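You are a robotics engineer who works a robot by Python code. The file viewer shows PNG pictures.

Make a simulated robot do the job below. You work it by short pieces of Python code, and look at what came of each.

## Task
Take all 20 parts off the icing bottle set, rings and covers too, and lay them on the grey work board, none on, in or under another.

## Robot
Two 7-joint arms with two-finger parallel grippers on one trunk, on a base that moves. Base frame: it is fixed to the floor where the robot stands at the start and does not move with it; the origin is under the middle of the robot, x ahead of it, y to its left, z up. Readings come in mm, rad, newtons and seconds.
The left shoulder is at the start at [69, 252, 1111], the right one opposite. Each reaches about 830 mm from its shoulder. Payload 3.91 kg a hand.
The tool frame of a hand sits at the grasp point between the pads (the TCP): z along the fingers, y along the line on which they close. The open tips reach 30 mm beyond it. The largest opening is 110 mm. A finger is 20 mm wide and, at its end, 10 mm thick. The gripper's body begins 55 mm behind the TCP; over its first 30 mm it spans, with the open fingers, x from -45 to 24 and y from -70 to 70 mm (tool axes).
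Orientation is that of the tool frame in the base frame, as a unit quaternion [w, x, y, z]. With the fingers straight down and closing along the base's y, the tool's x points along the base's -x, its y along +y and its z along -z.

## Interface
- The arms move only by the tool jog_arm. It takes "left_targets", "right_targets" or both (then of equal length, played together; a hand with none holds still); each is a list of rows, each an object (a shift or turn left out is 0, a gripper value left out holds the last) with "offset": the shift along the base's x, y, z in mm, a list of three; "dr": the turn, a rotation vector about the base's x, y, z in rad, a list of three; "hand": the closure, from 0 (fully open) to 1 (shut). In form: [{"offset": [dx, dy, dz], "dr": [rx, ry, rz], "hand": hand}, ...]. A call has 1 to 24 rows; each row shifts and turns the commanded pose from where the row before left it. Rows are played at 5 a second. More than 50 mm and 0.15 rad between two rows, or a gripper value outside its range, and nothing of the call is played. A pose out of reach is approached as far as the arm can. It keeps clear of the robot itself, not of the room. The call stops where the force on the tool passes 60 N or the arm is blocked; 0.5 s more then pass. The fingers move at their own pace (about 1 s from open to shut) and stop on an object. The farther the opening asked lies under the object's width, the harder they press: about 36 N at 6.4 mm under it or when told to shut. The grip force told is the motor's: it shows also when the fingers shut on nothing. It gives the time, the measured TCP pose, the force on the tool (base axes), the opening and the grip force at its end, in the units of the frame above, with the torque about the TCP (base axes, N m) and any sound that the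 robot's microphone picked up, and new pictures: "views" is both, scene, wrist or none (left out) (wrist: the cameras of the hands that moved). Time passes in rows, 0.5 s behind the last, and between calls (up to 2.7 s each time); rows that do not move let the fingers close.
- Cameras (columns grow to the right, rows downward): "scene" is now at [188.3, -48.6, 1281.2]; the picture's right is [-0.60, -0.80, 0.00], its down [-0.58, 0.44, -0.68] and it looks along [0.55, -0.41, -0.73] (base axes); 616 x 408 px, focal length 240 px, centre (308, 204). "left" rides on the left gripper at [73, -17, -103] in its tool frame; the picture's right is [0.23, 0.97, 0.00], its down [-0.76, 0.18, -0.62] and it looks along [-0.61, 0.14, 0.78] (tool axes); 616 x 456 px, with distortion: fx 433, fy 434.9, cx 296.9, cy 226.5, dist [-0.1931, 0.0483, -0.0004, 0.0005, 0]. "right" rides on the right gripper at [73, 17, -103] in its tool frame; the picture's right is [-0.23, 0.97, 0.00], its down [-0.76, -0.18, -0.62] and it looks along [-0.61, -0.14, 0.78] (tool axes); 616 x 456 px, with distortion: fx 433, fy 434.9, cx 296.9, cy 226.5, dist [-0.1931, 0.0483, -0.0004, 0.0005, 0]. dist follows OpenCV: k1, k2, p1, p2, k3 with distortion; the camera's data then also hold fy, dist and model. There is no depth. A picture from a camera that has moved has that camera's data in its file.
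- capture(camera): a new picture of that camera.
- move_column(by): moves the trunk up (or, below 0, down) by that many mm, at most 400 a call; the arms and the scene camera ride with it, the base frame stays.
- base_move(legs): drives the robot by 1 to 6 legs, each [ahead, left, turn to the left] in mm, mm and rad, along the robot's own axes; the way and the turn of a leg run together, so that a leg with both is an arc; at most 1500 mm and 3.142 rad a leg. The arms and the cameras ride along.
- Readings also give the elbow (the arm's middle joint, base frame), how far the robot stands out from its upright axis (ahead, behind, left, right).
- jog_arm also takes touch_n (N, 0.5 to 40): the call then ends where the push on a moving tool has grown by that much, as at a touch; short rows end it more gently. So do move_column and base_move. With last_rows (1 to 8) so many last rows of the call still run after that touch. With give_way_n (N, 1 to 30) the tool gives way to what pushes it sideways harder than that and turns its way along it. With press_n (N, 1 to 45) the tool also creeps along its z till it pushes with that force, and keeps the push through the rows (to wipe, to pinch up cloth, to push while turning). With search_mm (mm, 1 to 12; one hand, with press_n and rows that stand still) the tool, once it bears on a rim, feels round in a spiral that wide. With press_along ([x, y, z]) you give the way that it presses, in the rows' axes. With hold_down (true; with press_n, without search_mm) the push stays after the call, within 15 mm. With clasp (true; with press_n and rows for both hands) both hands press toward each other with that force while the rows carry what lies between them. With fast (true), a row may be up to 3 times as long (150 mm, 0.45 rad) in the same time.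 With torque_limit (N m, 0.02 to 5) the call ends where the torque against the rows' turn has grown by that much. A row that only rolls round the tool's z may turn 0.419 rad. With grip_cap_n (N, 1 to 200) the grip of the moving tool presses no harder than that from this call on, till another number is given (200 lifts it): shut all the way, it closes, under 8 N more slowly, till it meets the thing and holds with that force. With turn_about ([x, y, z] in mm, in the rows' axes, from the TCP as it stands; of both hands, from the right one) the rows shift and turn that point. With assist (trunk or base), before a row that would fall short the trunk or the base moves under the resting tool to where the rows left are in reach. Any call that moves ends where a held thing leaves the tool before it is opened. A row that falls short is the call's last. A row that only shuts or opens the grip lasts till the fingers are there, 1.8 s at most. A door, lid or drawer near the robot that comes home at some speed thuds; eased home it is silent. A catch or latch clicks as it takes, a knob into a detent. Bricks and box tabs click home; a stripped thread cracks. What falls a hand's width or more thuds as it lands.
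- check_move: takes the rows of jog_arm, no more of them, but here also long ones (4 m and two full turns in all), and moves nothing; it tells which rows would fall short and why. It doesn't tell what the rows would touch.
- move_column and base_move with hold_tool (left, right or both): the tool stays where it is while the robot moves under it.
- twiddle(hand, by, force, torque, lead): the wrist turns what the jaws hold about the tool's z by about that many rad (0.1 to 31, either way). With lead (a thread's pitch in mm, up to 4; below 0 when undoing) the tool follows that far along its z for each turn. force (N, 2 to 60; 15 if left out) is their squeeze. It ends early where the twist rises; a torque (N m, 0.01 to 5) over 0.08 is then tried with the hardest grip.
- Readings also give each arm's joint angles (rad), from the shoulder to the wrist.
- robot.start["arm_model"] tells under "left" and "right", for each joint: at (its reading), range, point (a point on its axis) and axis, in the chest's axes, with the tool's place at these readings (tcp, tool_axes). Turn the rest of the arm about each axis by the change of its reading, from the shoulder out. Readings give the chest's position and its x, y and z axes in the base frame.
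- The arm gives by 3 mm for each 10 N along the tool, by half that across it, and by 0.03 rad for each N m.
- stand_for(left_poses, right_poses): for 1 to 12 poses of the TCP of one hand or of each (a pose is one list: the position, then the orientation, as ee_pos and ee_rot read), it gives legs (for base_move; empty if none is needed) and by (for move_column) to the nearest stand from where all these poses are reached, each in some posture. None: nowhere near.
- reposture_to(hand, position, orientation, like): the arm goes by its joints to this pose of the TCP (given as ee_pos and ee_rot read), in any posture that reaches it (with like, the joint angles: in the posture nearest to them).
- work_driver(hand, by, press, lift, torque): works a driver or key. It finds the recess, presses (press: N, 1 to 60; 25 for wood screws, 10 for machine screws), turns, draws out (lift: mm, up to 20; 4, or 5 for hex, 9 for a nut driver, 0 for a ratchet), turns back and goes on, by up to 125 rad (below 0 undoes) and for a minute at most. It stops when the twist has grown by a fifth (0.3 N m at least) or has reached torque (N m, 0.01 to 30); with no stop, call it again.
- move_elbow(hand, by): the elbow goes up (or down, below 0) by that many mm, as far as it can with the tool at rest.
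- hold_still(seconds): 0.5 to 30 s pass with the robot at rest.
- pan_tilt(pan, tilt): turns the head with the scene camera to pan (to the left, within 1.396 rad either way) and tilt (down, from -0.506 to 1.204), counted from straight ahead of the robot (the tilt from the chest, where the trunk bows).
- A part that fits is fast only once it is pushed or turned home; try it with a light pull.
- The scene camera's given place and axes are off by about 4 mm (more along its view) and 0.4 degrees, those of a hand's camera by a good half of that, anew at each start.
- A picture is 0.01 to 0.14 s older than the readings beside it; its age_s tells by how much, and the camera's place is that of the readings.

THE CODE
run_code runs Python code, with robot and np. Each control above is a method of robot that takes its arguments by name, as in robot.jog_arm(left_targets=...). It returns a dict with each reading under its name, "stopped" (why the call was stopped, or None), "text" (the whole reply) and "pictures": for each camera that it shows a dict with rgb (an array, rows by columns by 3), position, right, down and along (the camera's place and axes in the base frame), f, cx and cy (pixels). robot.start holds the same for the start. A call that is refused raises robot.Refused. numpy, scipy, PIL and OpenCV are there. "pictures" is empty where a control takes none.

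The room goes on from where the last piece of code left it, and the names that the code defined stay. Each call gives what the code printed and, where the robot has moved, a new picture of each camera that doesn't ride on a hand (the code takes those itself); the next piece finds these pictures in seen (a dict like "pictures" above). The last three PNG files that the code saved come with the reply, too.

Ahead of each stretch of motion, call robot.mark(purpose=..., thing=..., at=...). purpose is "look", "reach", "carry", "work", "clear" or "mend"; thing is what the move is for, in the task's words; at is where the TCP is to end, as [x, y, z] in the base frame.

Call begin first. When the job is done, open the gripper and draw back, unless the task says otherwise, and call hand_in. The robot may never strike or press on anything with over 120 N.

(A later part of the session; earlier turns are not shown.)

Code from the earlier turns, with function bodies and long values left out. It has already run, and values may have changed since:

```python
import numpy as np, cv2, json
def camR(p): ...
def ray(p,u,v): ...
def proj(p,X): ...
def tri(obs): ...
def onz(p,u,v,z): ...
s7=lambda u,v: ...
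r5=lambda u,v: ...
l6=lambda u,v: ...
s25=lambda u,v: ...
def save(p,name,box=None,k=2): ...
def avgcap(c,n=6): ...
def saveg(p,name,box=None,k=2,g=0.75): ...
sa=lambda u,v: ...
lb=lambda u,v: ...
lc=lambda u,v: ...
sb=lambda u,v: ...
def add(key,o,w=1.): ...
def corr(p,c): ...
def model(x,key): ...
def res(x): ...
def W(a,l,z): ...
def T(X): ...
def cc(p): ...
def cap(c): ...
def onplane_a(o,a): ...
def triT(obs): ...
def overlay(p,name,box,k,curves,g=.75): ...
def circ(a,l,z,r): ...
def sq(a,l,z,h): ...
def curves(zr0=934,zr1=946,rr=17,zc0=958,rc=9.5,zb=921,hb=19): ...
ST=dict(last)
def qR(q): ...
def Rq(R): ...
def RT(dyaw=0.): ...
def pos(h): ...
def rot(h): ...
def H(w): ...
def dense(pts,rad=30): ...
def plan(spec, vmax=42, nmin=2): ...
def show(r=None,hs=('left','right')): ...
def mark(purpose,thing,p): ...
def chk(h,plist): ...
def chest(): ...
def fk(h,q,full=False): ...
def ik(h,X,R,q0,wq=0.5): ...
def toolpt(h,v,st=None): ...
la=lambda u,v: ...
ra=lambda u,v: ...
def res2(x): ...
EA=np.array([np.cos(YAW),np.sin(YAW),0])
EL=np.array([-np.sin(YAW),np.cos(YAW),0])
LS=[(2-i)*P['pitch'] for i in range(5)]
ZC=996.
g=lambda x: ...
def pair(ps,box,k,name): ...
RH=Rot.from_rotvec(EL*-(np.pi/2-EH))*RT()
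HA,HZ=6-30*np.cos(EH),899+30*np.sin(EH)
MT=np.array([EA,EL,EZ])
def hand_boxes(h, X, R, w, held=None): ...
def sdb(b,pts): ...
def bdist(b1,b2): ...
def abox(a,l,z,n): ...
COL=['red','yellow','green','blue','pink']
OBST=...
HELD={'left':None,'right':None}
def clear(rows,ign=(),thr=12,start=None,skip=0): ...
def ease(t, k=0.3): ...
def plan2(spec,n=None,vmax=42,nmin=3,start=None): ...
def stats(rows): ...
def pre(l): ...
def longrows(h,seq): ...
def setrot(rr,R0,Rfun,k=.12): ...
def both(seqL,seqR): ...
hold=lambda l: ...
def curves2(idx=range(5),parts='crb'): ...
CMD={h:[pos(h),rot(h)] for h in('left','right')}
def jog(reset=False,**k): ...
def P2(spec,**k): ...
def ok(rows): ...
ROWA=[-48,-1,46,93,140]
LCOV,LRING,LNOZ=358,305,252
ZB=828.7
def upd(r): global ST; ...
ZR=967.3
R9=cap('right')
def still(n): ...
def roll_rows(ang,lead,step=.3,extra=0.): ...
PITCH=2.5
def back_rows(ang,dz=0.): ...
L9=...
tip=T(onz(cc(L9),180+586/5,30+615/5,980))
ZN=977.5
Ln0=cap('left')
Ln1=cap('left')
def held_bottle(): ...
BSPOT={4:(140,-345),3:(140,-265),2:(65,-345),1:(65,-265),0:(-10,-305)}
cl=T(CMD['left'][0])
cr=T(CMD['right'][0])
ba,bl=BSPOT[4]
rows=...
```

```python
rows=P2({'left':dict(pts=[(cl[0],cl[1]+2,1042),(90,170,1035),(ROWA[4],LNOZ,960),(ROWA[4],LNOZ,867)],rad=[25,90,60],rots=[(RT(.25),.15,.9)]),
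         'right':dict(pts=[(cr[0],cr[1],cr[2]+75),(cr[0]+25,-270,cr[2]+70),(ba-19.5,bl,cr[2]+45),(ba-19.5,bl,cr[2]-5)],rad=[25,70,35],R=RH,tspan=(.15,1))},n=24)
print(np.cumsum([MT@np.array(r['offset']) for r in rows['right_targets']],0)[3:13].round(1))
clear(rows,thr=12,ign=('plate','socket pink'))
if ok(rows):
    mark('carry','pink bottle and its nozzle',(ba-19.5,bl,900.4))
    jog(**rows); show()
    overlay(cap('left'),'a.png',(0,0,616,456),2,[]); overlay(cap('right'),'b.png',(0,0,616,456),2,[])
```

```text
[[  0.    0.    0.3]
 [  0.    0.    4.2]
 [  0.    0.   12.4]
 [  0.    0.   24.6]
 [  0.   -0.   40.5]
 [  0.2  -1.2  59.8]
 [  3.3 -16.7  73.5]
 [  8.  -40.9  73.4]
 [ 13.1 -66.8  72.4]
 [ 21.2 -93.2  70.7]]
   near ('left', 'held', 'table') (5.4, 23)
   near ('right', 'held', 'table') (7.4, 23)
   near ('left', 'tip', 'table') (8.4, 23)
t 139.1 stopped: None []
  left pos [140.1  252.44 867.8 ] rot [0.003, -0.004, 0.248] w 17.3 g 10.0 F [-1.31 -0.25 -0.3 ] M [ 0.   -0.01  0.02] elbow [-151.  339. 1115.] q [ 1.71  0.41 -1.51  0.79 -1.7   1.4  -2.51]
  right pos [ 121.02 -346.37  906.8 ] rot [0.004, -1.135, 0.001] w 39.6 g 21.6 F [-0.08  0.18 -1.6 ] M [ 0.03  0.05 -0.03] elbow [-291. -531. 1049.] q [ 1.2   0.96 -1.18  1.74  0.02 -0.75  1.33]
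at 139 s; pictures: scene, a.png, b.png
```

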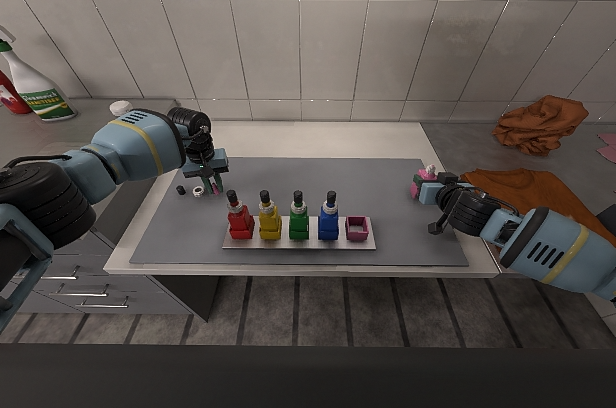

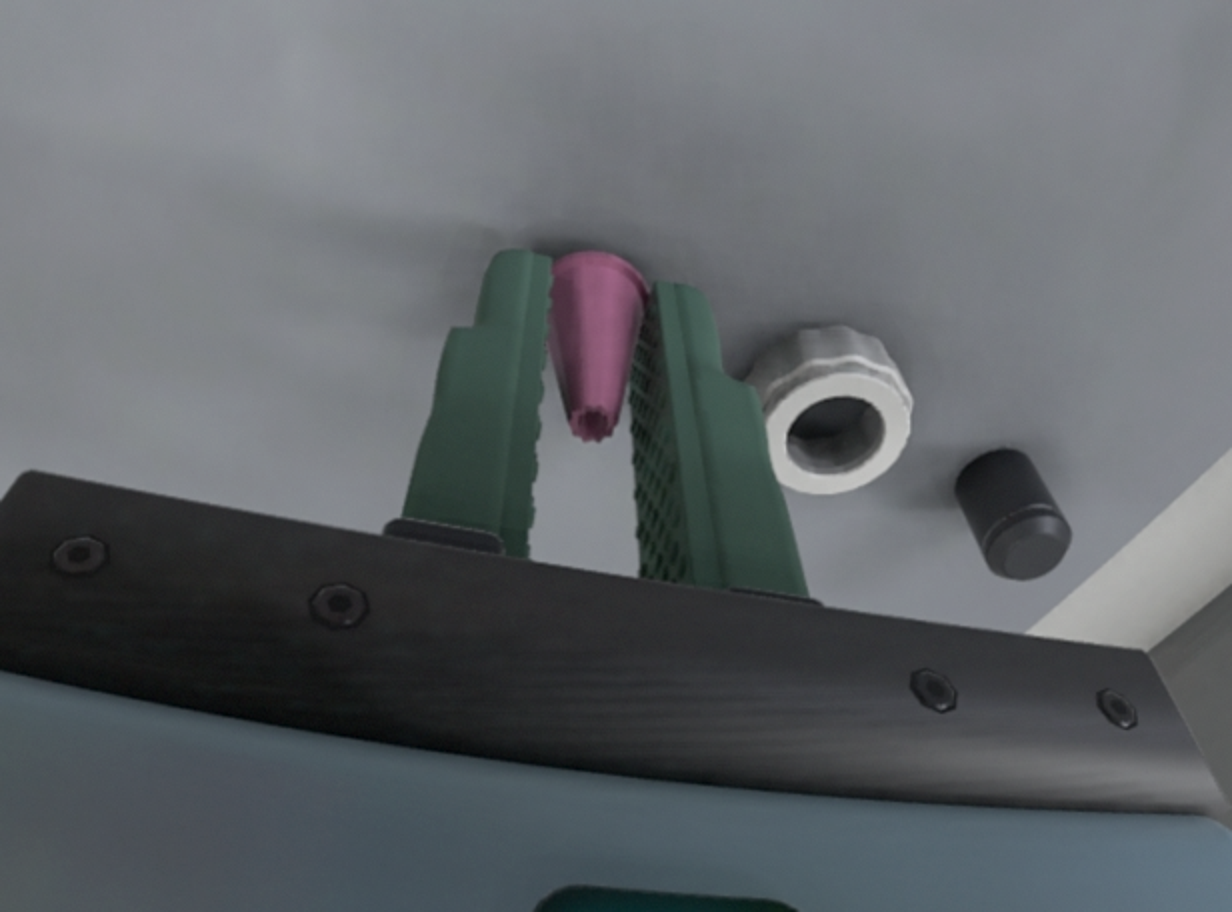

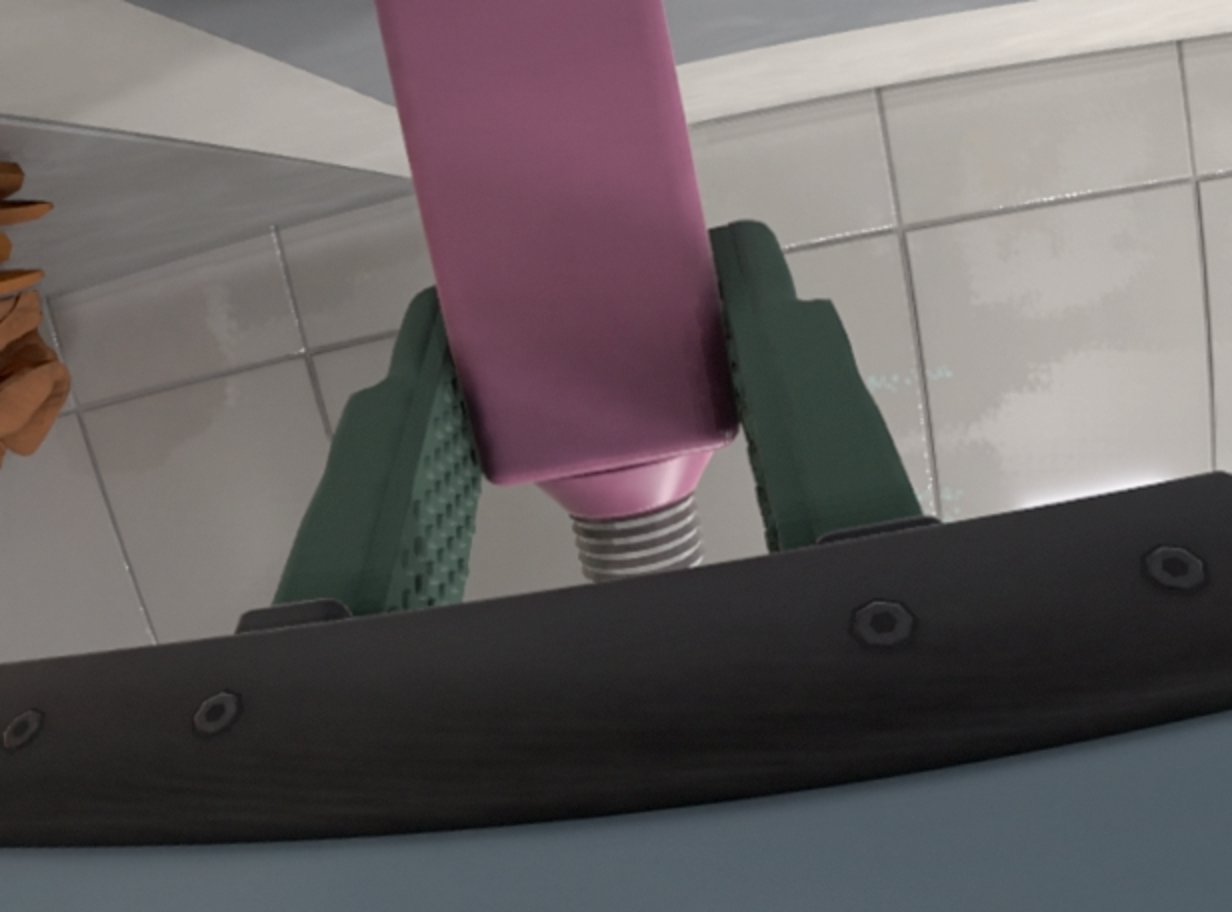

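```python
jog(left_targets=[{'offset':[0,0,-1.2]} for _ in range(8)],touch_n=2.2); show(hs=['left'])
La=cap('left'); okL=ST['stopped'] is not None
jog(right_targets=[{'offset':[0,0,-1.5]} for _ in range(8)],touch_n=3.0); show(hs=['right'])
okR=ST['stopped'] is not None
overlay(La,'a.png',(150,50,500,300),3,[]); overlay(cap('scene'),'b.png',(150,130,490,270),4,[])
```

```text
t 141.0 stopped: stopped in row 7 (left hand): the force on the tool changed by as much as was asked; the commanded pose now lies on the row's line, as far along as the tool got []
  left pos [141.08 252.43 862.4 ] rot [0.003, -0.004, 0.248] w 17.3 g 9.6 F [-0.48 -0.65  0.1 ] M [0.01 0.04 0.02] elbow [-151.  332. 1112.] q [ 1.71  0.41 -1.52  0.78 -1.7   1.39 -2.52]
t 143.0 stopped: stopped in row 8 (right hand): the force on the tool changed by as much as was asked; the commanded pose now lies on the row's line, as far along as the tool got []
  right pos [ 119.44 -345.76  898.9 ] rot [0.003, -1.138, 0.0] w 39.6 g 21.6 F [-0.06  0.63  0.3 ] M [-0.09 -0.03 -0.02] elbow [-293. -531. 1046.] q [ 1.18  0.95 -1.18  1.73  0.   -0.74  1.34]
at 143 s; pictures: scene, a.png, b.png
```

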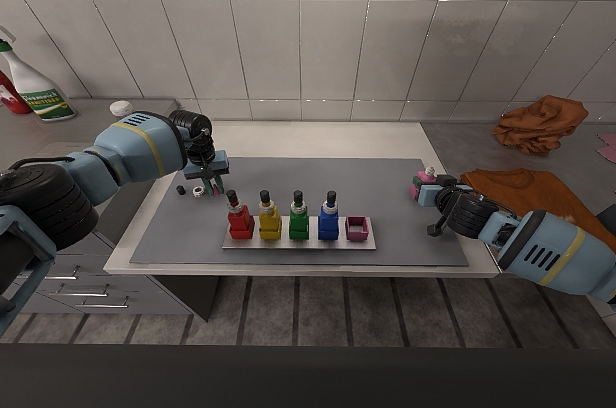

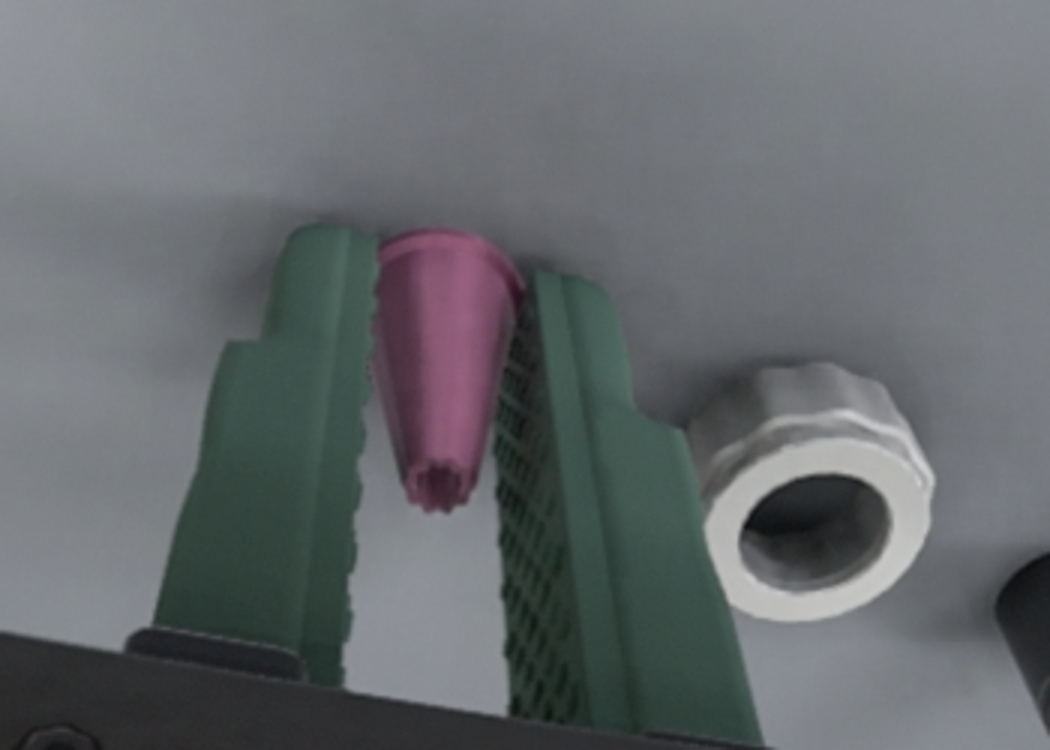

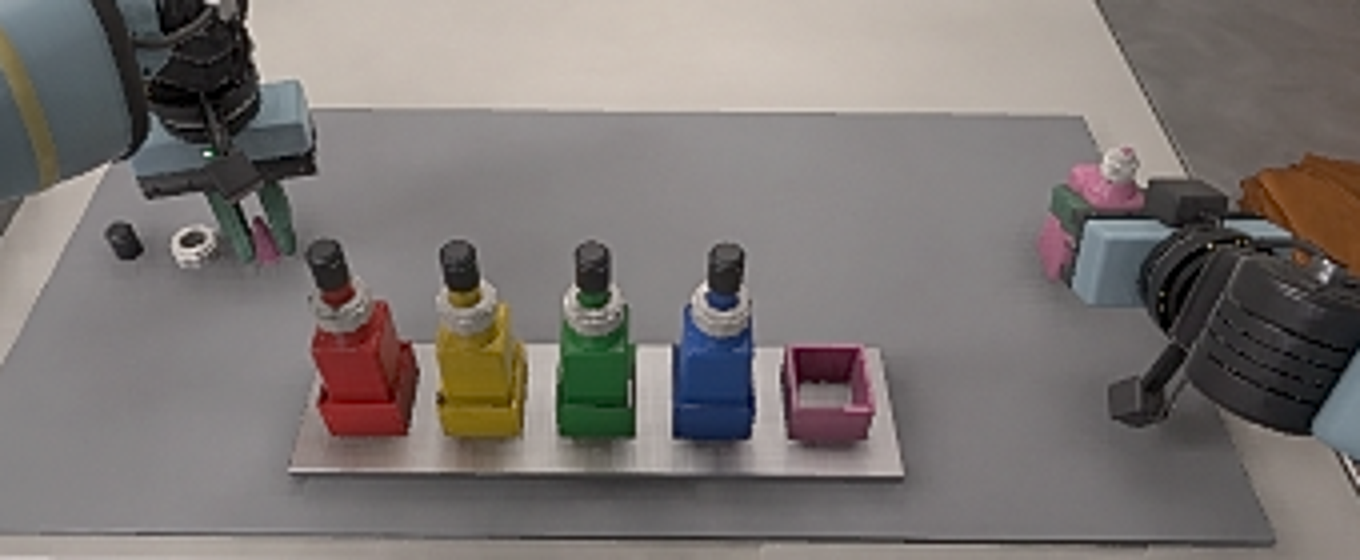

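```python
YC=.8
def laid(name,a,l,r,h): OBST['laid '+name]=abox((a-r,a+r),(l-r,l+r),(ZB,ZB+h),'laid '+name)
def release_both(i):
    c=COL[i]; pl,pr=T(pos('left')),T(pos('right'))
    mark('clear',f'{c} bottle and its nozzle',pr)
    jog(left_targets=[{'hand':H(32)}],right_targets=[{'hand':H(53)}])
    HELD['left']=HELD['right']=None
    laid('nozzle '+c,pl[0],pl[1],11,36); laid('bottle '+c,pr[0]+19.5,pr[1],20,117)
def approach_rows(i):
    cl=T(CMD['left'][0]); cr=T(CMD['right'][0]); l=LS[i]
    back=(cr[0]-60,cr[1],cr[2]+22)
    mid=(HA-47,-235,HZ+22)
    ptsR=[back,mid,pre(l+.5)] if back[0]>mid[0]+20 else [back,pre(l+.5)]
    via=(max(cl[0]*.6,30),max(190,l+60),1042)
    ptsL=[(cl[0],cl[1],985 if cl[0]>80 else 1040)]+([via] if cl[0]>80 else [])+[(0,l,1050),(0,l,1028)]
    return P2({'left':dict(pts=ptsL,rad=[50]+[80]*(len(ptsL)-3)+[20],rots=[(RT(YC),.2,.9)],w=36,wat=.3),'right':dict(pts=ptsR,rad=[25,70][:len(ptsR)-1],R=RH)},vmax=44)
def look_pre(i):
    global L9,R9
    L9,R9=cap('left'),cap('right')
    overlay(L9,'a.png',(100,0,500,300),3,curves2([i],'cr')); overlay(R9,'b.png',(100,0,500,300),3,curves2([i])); overlay(cap('scene'),'c.png',(150,130,490,270),4,[])
release_both(4)
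rows=approach_rows(3); stats(rows); clear(rows,thr=12,skip=3)
if ok(rows):
    mark('reach','blue bottle (to hold) and its cover',hold(LS[3]))
    jog(**rows); show(); look_pre(3)
```

```text
left_targets 18 step 43.5 turn 0.061
right_targets 18 step 33.5 turn 0.0
   near ('right', 'tip', 'laid bottle pink') (5.3, 3)
t 147.5 stopped: None []
  left pos [  -0.06  -71.67 1028.  ] rot [0.001, -0.006, 0.797] w 36.0 g 0.0 F [-0.2  -0.53  0.7 ] M [ 0.03 -0.05  0.01] elbow [-125.  209. 1185.] q [ 1.94  0.02 -1.46  1.28 -1.62  1.68 -1.09]
  right pos [-63.85 -71.35 923.9 ] rot [0.002, -1.129, -0.001] w 52.6 g 0.1 F [ 0.75 -0.21 -1.2 ] M [-0.02 -0.03  0.05] elbow [-257. -373.  939.] q [ 1.04  0.38 -1.35  2.18 -0.38 -1.7   1.31]
at 148 s; pictures: scene, a.png, b.png, c.png
```

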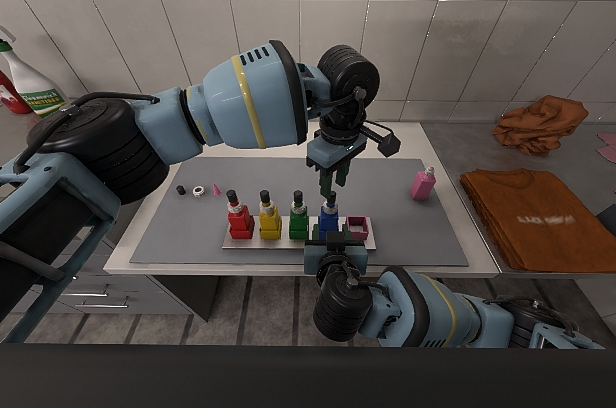

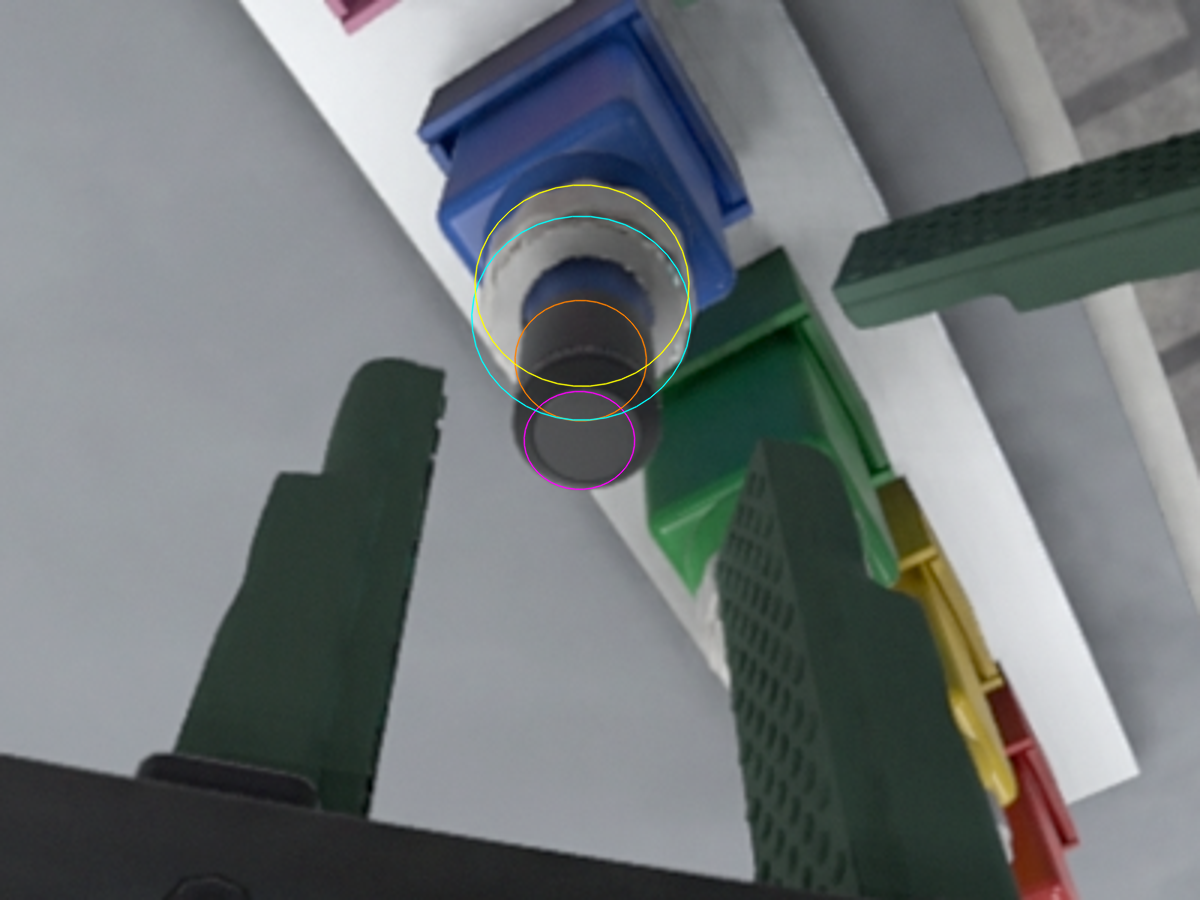

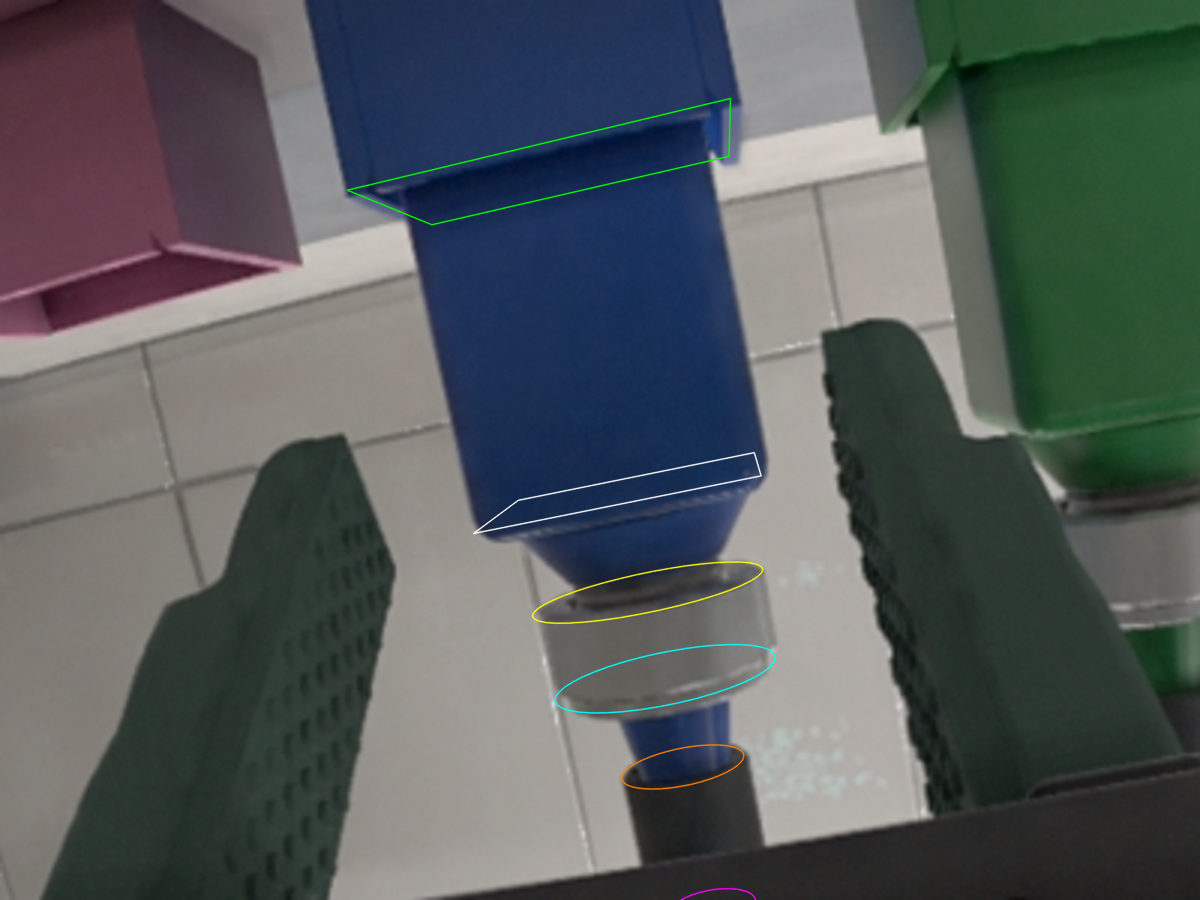

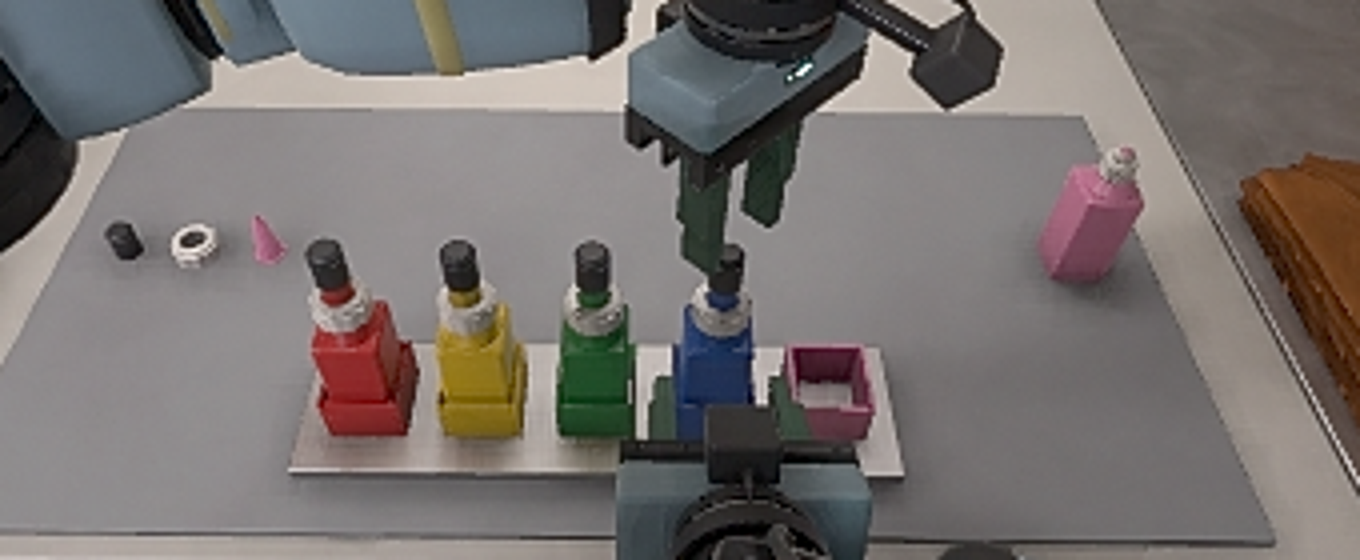

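```python
def grip_and_pull(i,da=0.,dl=0.):
    global ZG
    c=COL[i]; l=LS[i]
    rows=P2({'right':dict(pts=[(HA+.5,l+.4,HZ)],R=RH),'left':dict(pts=[(da,l+dl,ZC)],R=RT(YC))},n=5)
    jog(**rows)
    jog(left_targets=[{'hand':1.0}],right_targets=[{'hand':1.0}],grip_cap_n=25); show()
    assert 16<ST['left_width']<21 and 37<ST['right_width']<42
    ZG=pos('left')[2]
    mark('work',f'pull the cover off the {c} bottle',(da,l+dl,ZC+18))
    jog(left_targets=[{'offset':[0,0,v]} for v in(1.5,2,2.5,3,4,5)],touch_n=28); show()
    assert ST['stopped'] is None and 16<ST['left_width']<21 and abs(ST['left_ft_force'][2])<2
    del OBST['cover '+c]; OBST['nozzle '+c]=abox((-8,8),(l-8,l+8),(948,981),'nozzle '+c)
def carry_rows(i,a,l,z,yaw,right=None,n=None):
    cl=T(CMD['left'][0])
    pts=[(cl[0],cl[1]+1,1046)]
    if a>80: pts+=[(a*.62,max(185,cl[1]+60),1038),(a,l,965)]; rad=[22,90,60]
    else: pts+=[(a,l,1032)]; rad=[22,80]
    spec={'left':dict(pts=pts+[(a,l,z)],rad=rad,rots=[(RT(yaw),.15,.9)])}
    if right: spec['right']=right
    turn=np.linalg.norm((RT(yaw)*CMD['left'][1].inv()).as_rotvec())
    return P2(spec,vmax=44,nmin=int(np.ceil(turn/.145/.75/.72)),n=n)
def setdown(h,n=7,step=1.5,f=2.5):
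    jog(**{h+'_targets':[{'offset':[0,0,-step]} for _ in range(n)]},touch_n=f); show(hs=[h])
    assert ST['stopped'] is not None,'no touch'
def lay_cover(i):
    c=COL[i]; zt=ZG-133.0
    HELD['left']=(np.array([0,0,22.]),np.eye(3),np.array([9,9,12.]))
    rows=carry_rows(i,ROWA[i],LCOV,zt+4.5,1.4); stats(rows); clear(rows,thr=12,skip=3,ign=('table',))
    assert ok(rows)
    mark('carry',f'cover of the {c} bottle',(ROWA[i],LCOV,zt))
    jog(**rows); setdown('left')
grip_and_pull(3,-.5,0)
Lc=cap('left')
lay_cover(3)
overlay(Lc,'a.png',(150,0,450,250),3,[]); overlay(cap('left'),'b.png',(0,0,616,456),2,[])
```

```text
t 150.0 stopped: None []
  left pos [ -0.97 -71.86 994.9 ] rot [0.004, 0.003, 0.805] w 18.9 g 23.5 F [-0.07  0.41 -0.2 ] M [ 0.01 -0.02 -0.01] elbow [-128.  209. 1168.] q [ 1.89  0.02 -1.49  1.27 -1.65  1.64 -1.1 ]
  right pos [-20.41 -71.16 912.8 ] rot [0.001, -1.128, -0.001] w 39.4 g 22.0 F [-0.32  0.73  0.1 ] M [-0.01 -0.02  0.01] elbow [-246. -371.  948.] q [ 1.07  0.38 -1.32  2.04 -0.32 -1.57  1.32]
t 151.6 stopped: None [('heard', 'pop')]
  left pos [  -3.05  -72.34 1014.  ] rot [0.004, 0.003, 0.805] w 18.6 g 23.4 F [-0.44  0.24  0.  ] M [ 0.03 -0.01 -0.02] elbow [-127.  207. 1179.] q [ 1.92  0.02 -1.47  1.28 -1.62  1.66 -1.09]
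  right pos [-20.63 -71.15 912.8 ] rot [0.001, -1.128, -0.001] w 39.5 g 21.7 F [-0.17  0.14  0.  ] M [-0.04  0.01  0.01] elbow [-246. -371.  948.] q [ 1.07  0.38 -1.32  2.04 -0.32 -1.57  1.32]
left_targets 21 step 41.9 turn 0.05
t 157.7 stopped: stopped in row 5 (left hand): the force on the tool changed by as much as was asked; the commanded pose now lies on the row's line, as far along as the tool got []
  left pos [ 94.   358.12 861.7 ] rot [0.0, 0.0, 1.397] w 18.6 g 23.9 F [ 0.08 -0.18  0.5 ] M [-0.02  0.05 -0.01] elbow [-202.  427. 1115.] q [ 1.66  0.72 -1.48  1.06 -1.71  1.38 -1.41]
at 158 s; pictures: scene, a.png, b.png
```

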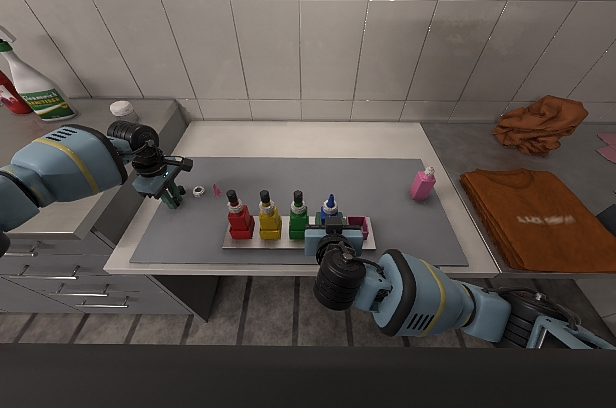

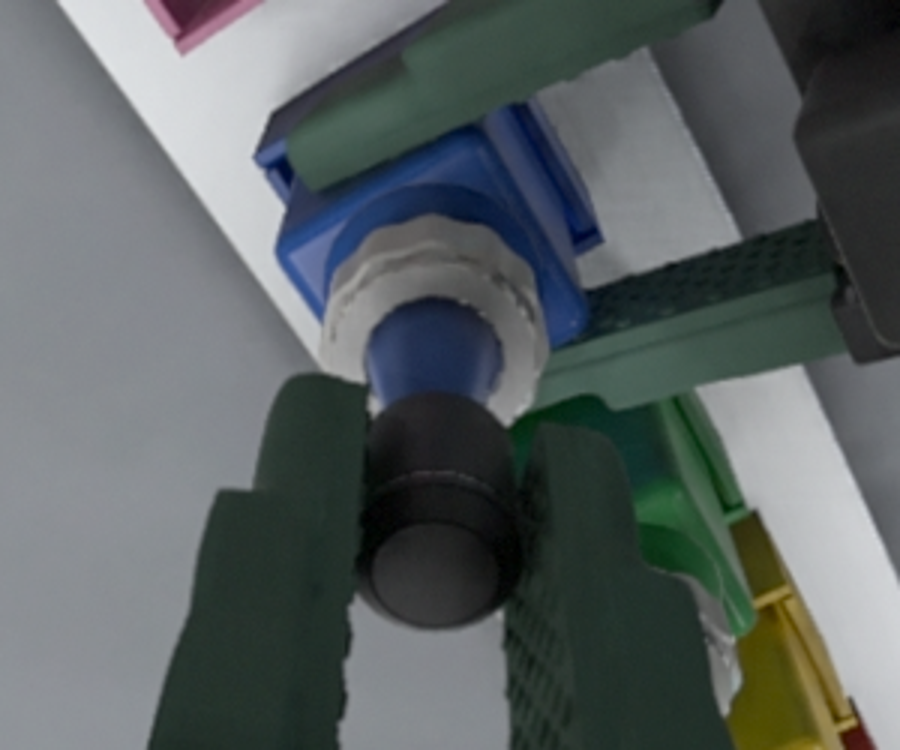

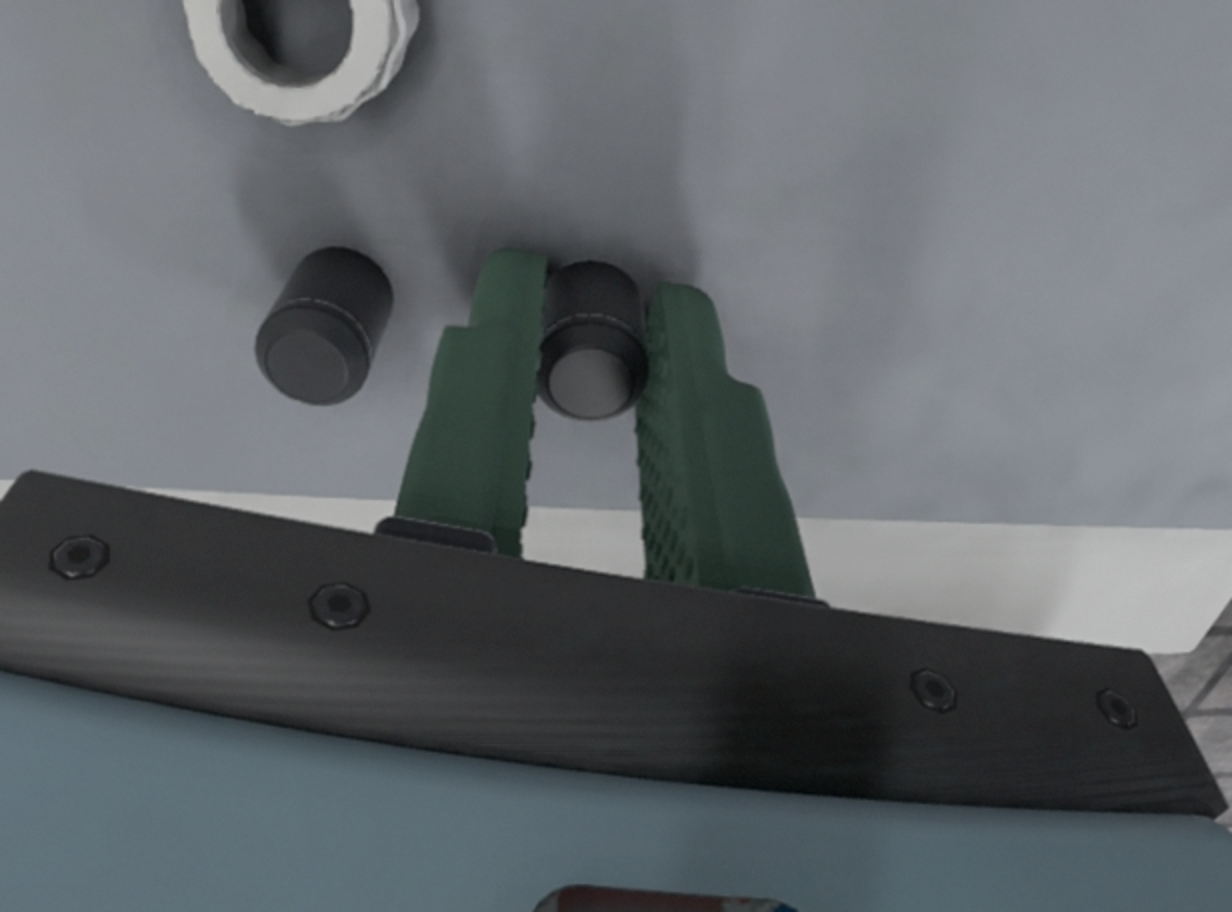

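```python
def q7(): return ST['left_joint angles'][6]
def yaw_of(R):
    x=R.apply([1,0,0.]); return float(np.arctan2(-x@EL,-x@EA))
def release_left(name,w,r,h):
    p=T(pos('left')); mark('clear',name,p)
    jog(left_targets=[{'hand':H(w)}]); HELD['left']=None; laid(name,p[0],p[1],r,h)
def back_to(i,z,yaw,w,da=-.5,dl=-1.):
    cl=T(CMD['left'][0]); l=T(pos('right'))[1]+dl
    if cl[0]>80: pts=[(cl[0],cl[1],965),(cl[0]*.62,max(185,l+60),1036)]; rad=[60,90,25]
    else: pts=[(cl[0],cl[1],1030)]; rad=[80,25]
    y0=yaw_of(CMD['left'][1]); y0+=2*np.pi*np.round((yaw+1-y0)/2/np.pi)
    rows=P2({'left':dict(pts=pts+[(da,l,1042),(da,l,z)],rad=rad,R=None,w=w,wat=.3)},vmax=44,nmin=min(24,int(np.ceil(abs(yaw-y0)/.14/.8))+3))
    rr=rows['left_targets']
    setrot(rr[2:-1],CMD['left'][1],lambda u:RT(y0+(yaw-y0)*u),k=.15)
    return rows,(da,l,z)
YR={3:-.95,2:-1.0,1:-.95,0:-.8}
def to_ring(i):
    c=COL[i]
    release_left('cover of the %s bottle'%c,30,10,24)
    rows,p=back_to(i,ZR,YR[i],46); stats(rows); clear(rows,thr=9,skip=3,ign=('ring '+c,))
    assert ok(rows)
    mark('reach',f'ring of the {c} bottle',p)
    jog(**rows); show()
to_ring(3)
overlay(cap('left'),'a.png',(0,0,616,456),2,[]); Rb0=cap('right')
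```

```text
left_targets 24 step 39.6 turn 0.132
   near ('L-R', 'tip', 'finger') (8.8, 23)
t 163.4 stopped: None []
  left pos [ -1.12 -72.25 966.5 ] rot [0.004, 0.003, -0.946] w 45.8 g 0.0 F [ 0.1   0.26 -0.5 ] M [-0.01  0.02 -0.01] elbow [-129.  210. 1156.] q [ 1.86  0.03 -1.53  1.28 -1.67  1.58 -2.84]
  right pos [-20.5 -71.2 912.8] rot [0.002, -1.13, -0.001] w 39.5 g 21.7 F [ 0.25 -0.33  0.2 ] M [-0.02  0.01  0.01] elbow [-247. -373.  946.] q [ 1.08  0.38 -1.31  2.04 -0.32 -1.57  1.32]
at 163 s; pictures: scene, a.png
```

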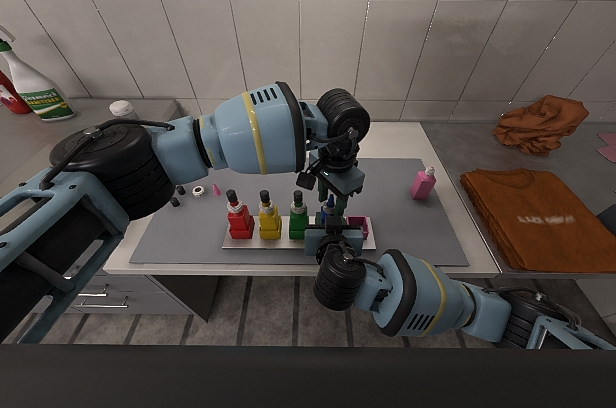

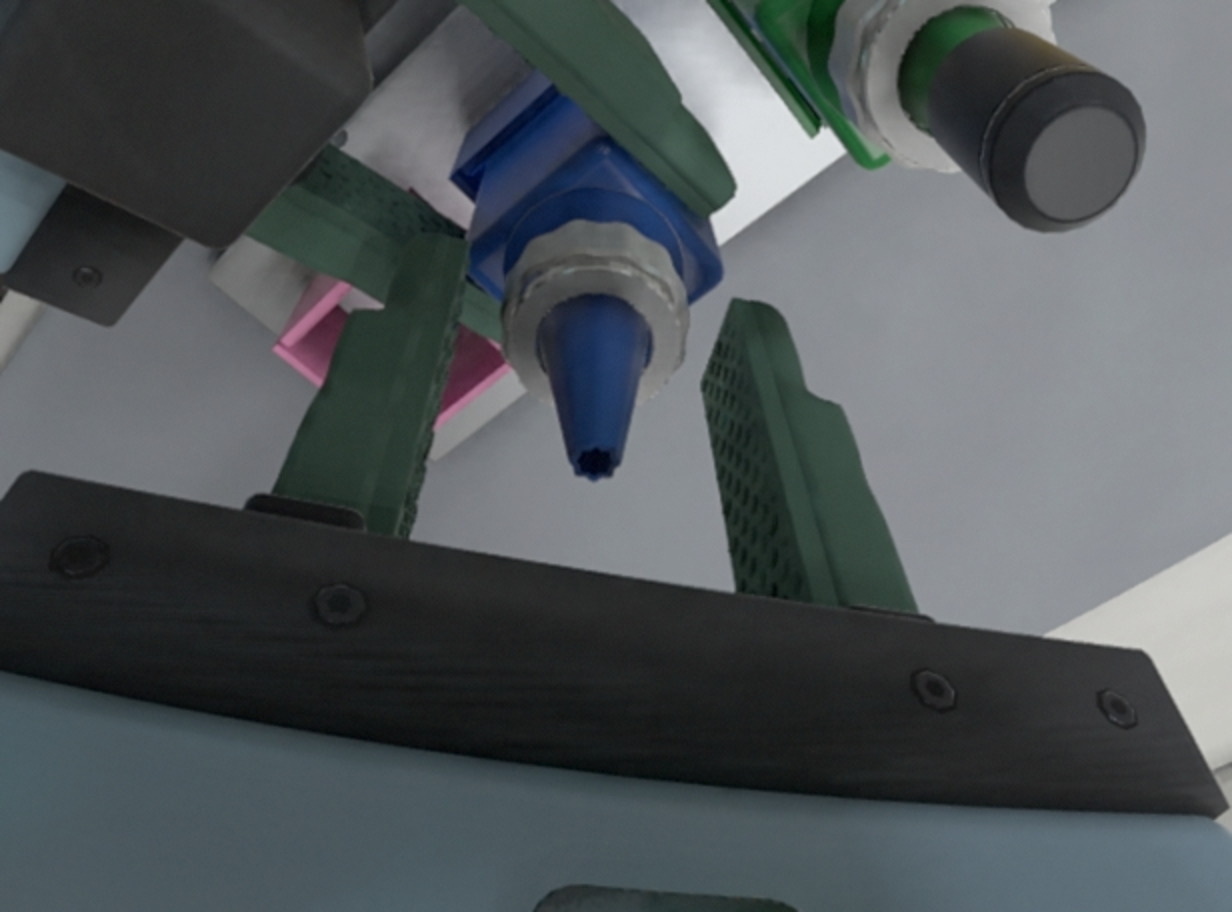

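```python
def stroke(ang,extra=0.,check=False):
    n=min(21 if check else 24,int(np.ceil(ang/.3/.8))); e=np.diff(ease(np.arange(n+1)/n,.2))
    ex=np.zeros(n); ex[:3]=extra/3
    rr=[{'offset':[0,0,float(f*ang/(2*np.pi)*PITCH+x)],'dr':[0,0,float(f*ang)]} for f,x in zip(e,ex)]
    jog(left_targets=rr+(still(3) if check else []),torque_limit=.8); show(hs=['left'])
    if check: print('mean',ST.get('left_mean force'),ST.get('right_mean force'))
    assert ST['stopped'] is None
def regrip(ang,dz=0.):
    jog(left_targets=[{'hand':H(42)}]+back_rows(ang,dz)+[{'hand':1.0}]); print('regrip',ST['left_width'],q7(),T(pos('left')),ST['stopped'])
    assert 29<ST['left_width']<36
mark('work','unscrew the ring of the blue bottle',(-.5,-72.2,ZR+8))
jog(left_targets=[{'hand':1.0}],grip_cap_n=28); show(hs=['left'])
stroke(5.7)
Rb1=cap('right'); pair([Rb0,Rb1],(260,200,400,300),5,'a.png')
```

```text
t 164.6 stopped: None []
  left pos [ -1.13 -72.47 966.6 ] rot [0.006, 0.003, -0.946] w 31.9 g 24.2 F [-0.01  0.76 -0.2 ] M [0.   0.02 0.03] elbow [-129.  210. 1160.] q [ 1.86  0.03 -1.53  1.28 -1.67  1.59 -2.84]
t 169.7 stopped: None []
  left pos [ -0.95 -73.38 969.7 ] rot [0.003, -0.002, -1.531] w 31.1 g 22.3 F [ 0.77  0.23 -0.9 ] M [-0.01  0.04 -0.05] elbow [-139.  197. 1111.] q [ 1.67 -0.01 -1.26  1.28 -1.93  1.78  2.81]
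at 170 s; pictures: scene, a.png
```

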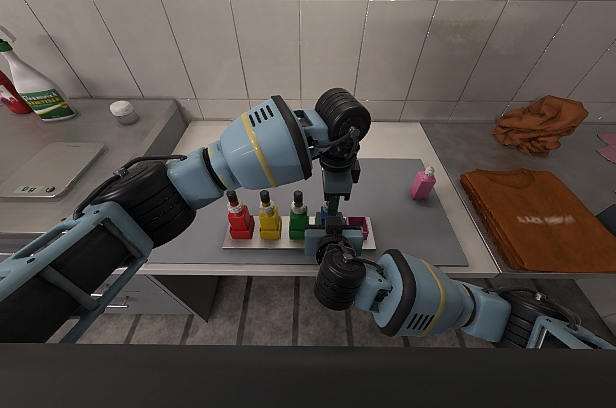

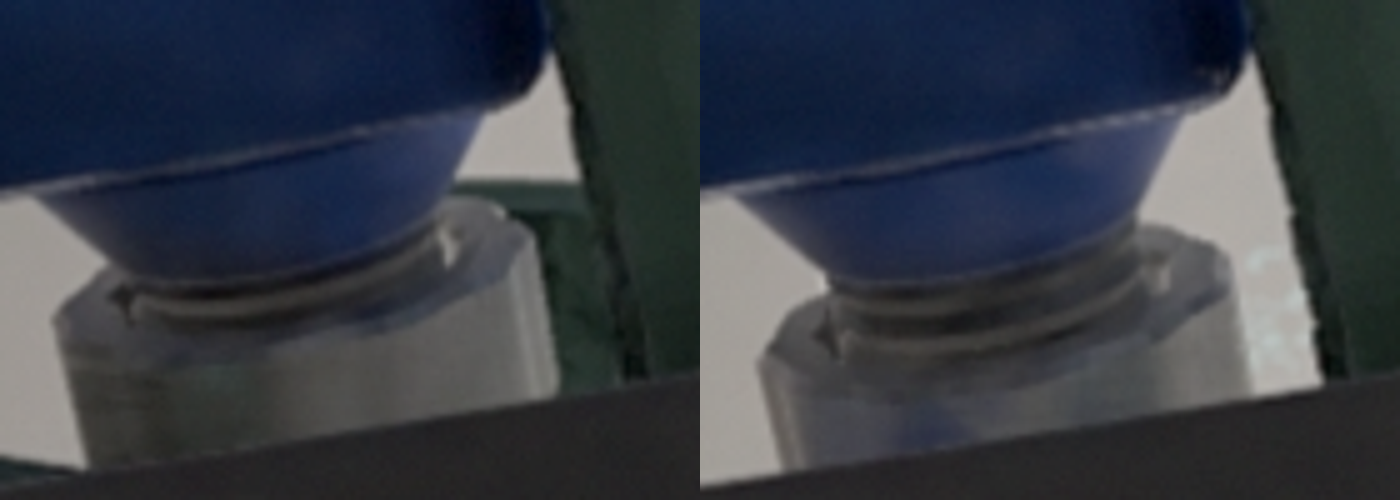

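```python
regrip(5.7); stroke(5.7)
regrip(5.7); zg3=pos('left')[2]; stroke(5.7,extra=1.5,check=True)
turned=17.1
if ST['left_mean force'][2]<-1.2:
    regrip(5.7,-1.5); ZG=pos('left')[2]; RING_OFF=ZG-(935+turned/2/np.pi*PITCH)
    stroke(1.9,extra=1.5,check=True); turned+=1.9
    if ST['left_mean force'][2]<-1.2:
        stroke(.9,check=True); turned+=.9
else: RING_OFF=zg3-(935+11.4/2/np.pi*PITCH)
print(turned,RING_OFF)
Rb2=cap('right'); pair([Rb1,Rb2],(260,200,400,300),5,'a.png'); overlay(cap('left'),'b.png',(150,0,450,250),3,[])
```

```text
regrip 31.1 -2.845 [ -0.89 -73.02 970.1 ] None
t 179.9 stopped: None []
  left pos [ -0.29 -72.65 974.  ] rot [0.004, 0.001, -1.531] w 31.1 g 24.5 F [0.98 0.76 2.8 ] M [-0.   -0.02  0.  ] elbow [-135.  200. 1108.] q [ 1.68 -0.01 -1.26  1.28 -1.93  1.78  2.81]
regrip 31.4 -2.847 [ -1.24 -72.96 971.3 ] None
t 189.8 stopped: None []
  left pos [  0.36 -73.13 974.1 ] rot [0.003, 0.005, -1.534] w 31.4 g 24.9 F [ 0.51  2.3  -2.7 ] M [ 0.05 -0.04  0.04] elbow [-135.  199. 1112.] q [ 1.69 -0.01 -1.26  1.27 -1.91  1.78  2.81]
mean [0.46, 1.92, -3.06] [-0.82, -1.92, 1.52]
regrip 31.5 -2.845 [ -0.94 -72.17 974.6 ] None
t 197.2 stopped: None []
  left pos [ -1.58 -72.45 977.9 ] rot [-0.002, -0.002, 0.959] w 31.5 g 24.6 F [ 1.08  2.99 -0.1 ] M [ 0.08 -0.04  0.  ] elbow [-127.  209. 1150.] q [ 1.84  0.03 -1.48  1.28 -1.7   1.63 -0.94]
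mean [2.28, 2.56, -0.1] [-1.98, -1.62, -0.14]
19.0 32.79612618282147
at 197 s; pictures: scene, a.png, b.png
```

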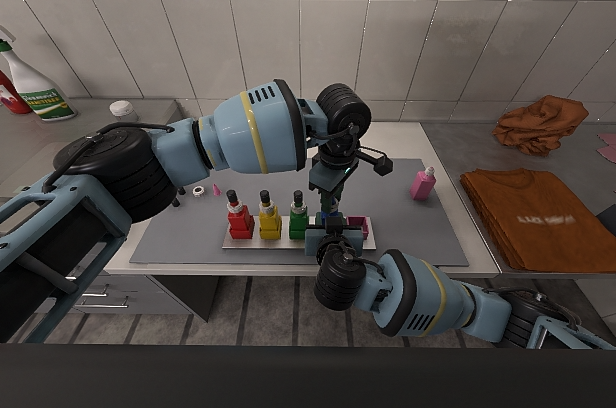

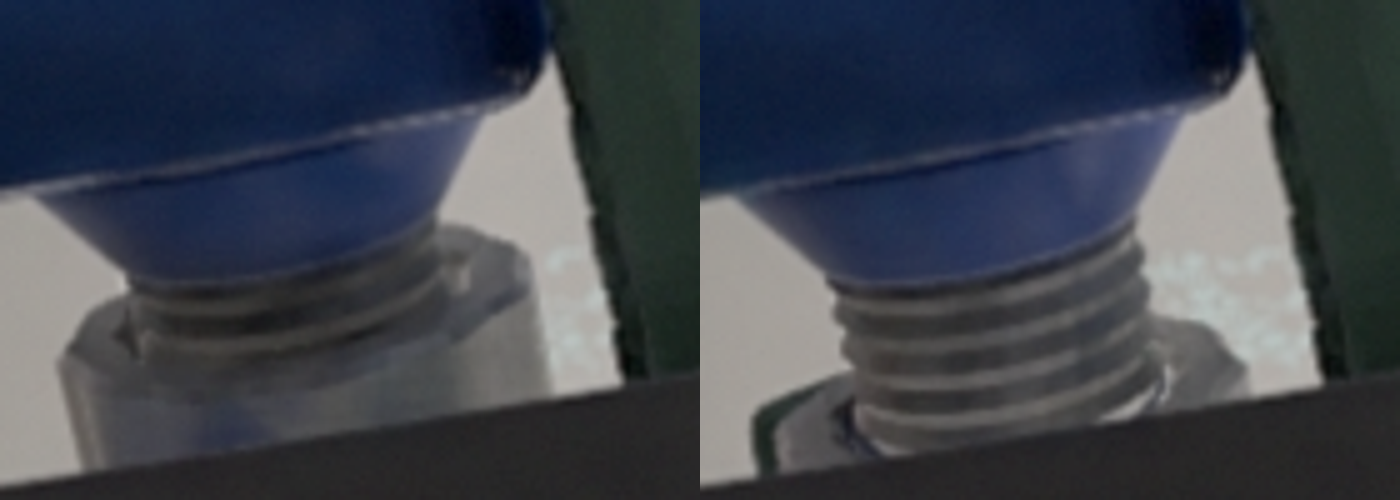

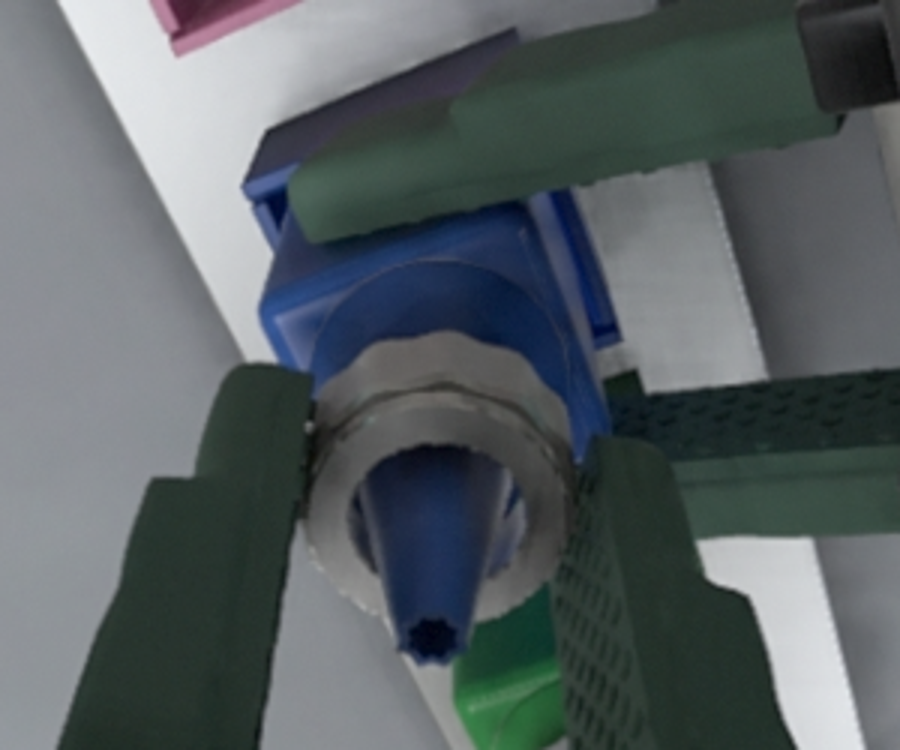

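```python
def lift_ring(i):
    F=np.array(ST['left_mean force']); d=np.clip(F*.3,-1.2,1.2); d[2]=0
    jog(left_targets=[{'offset':[float(d[0]*k),float(d[1]*k),v]} for k,v in((.6,1.5),(.4,3),(0,4),(0,4))],touch_n=9); show(hs=['left'])
    assert ST['stopped'] is None and abs(ST['left_ft_force'][2])<2.2
def lay_ring(i,yaw):
    c=COL[i]; l=LS[i]
    del OBST['ring '+c]; OBST['neck '+c]=abox((-12,12),(l-12,l+12),(920,947),'neck '+c)
    HELD['left']=(np.array([0,0,26.5]),np.eye(3),np.array([16,16,6.5]))
    zt=ZB+RING_OFF
    rows=carry_rows(i,ROWA[i],LRING,zt+4.5,yaw); stats(rows); clear(rows,thr=9,skip=5,ign=('table',))
    assert ok(rows)
    mark('carry',f'ring of the {c} bottle',(ROWA[i],LRING,zt))
    jog(**rows); setdown('left')
lift_ring(3)
overlay(cap('left'),'a.png',(150,0,450,250),3,[]); overlay(cap('right'),'b.png',(200,150,450,320),4,[])
```

```text
t 198.4 stopped: None []
  left pos [ -0.98 -72.08 987.7 ] rot [-0.001, -0.004, 0.955] w 31.5 g 25.2 F [-0.69  0.57  0.4 ] M [ 0.01 -0.01 -0.02] elbow [-125.  209. 1160.] q [ 1.85  0.03 -1.46  1.29 -1.69  1.65 -0.94]
at 198 s; pictures: scene, a.png, b.png
```

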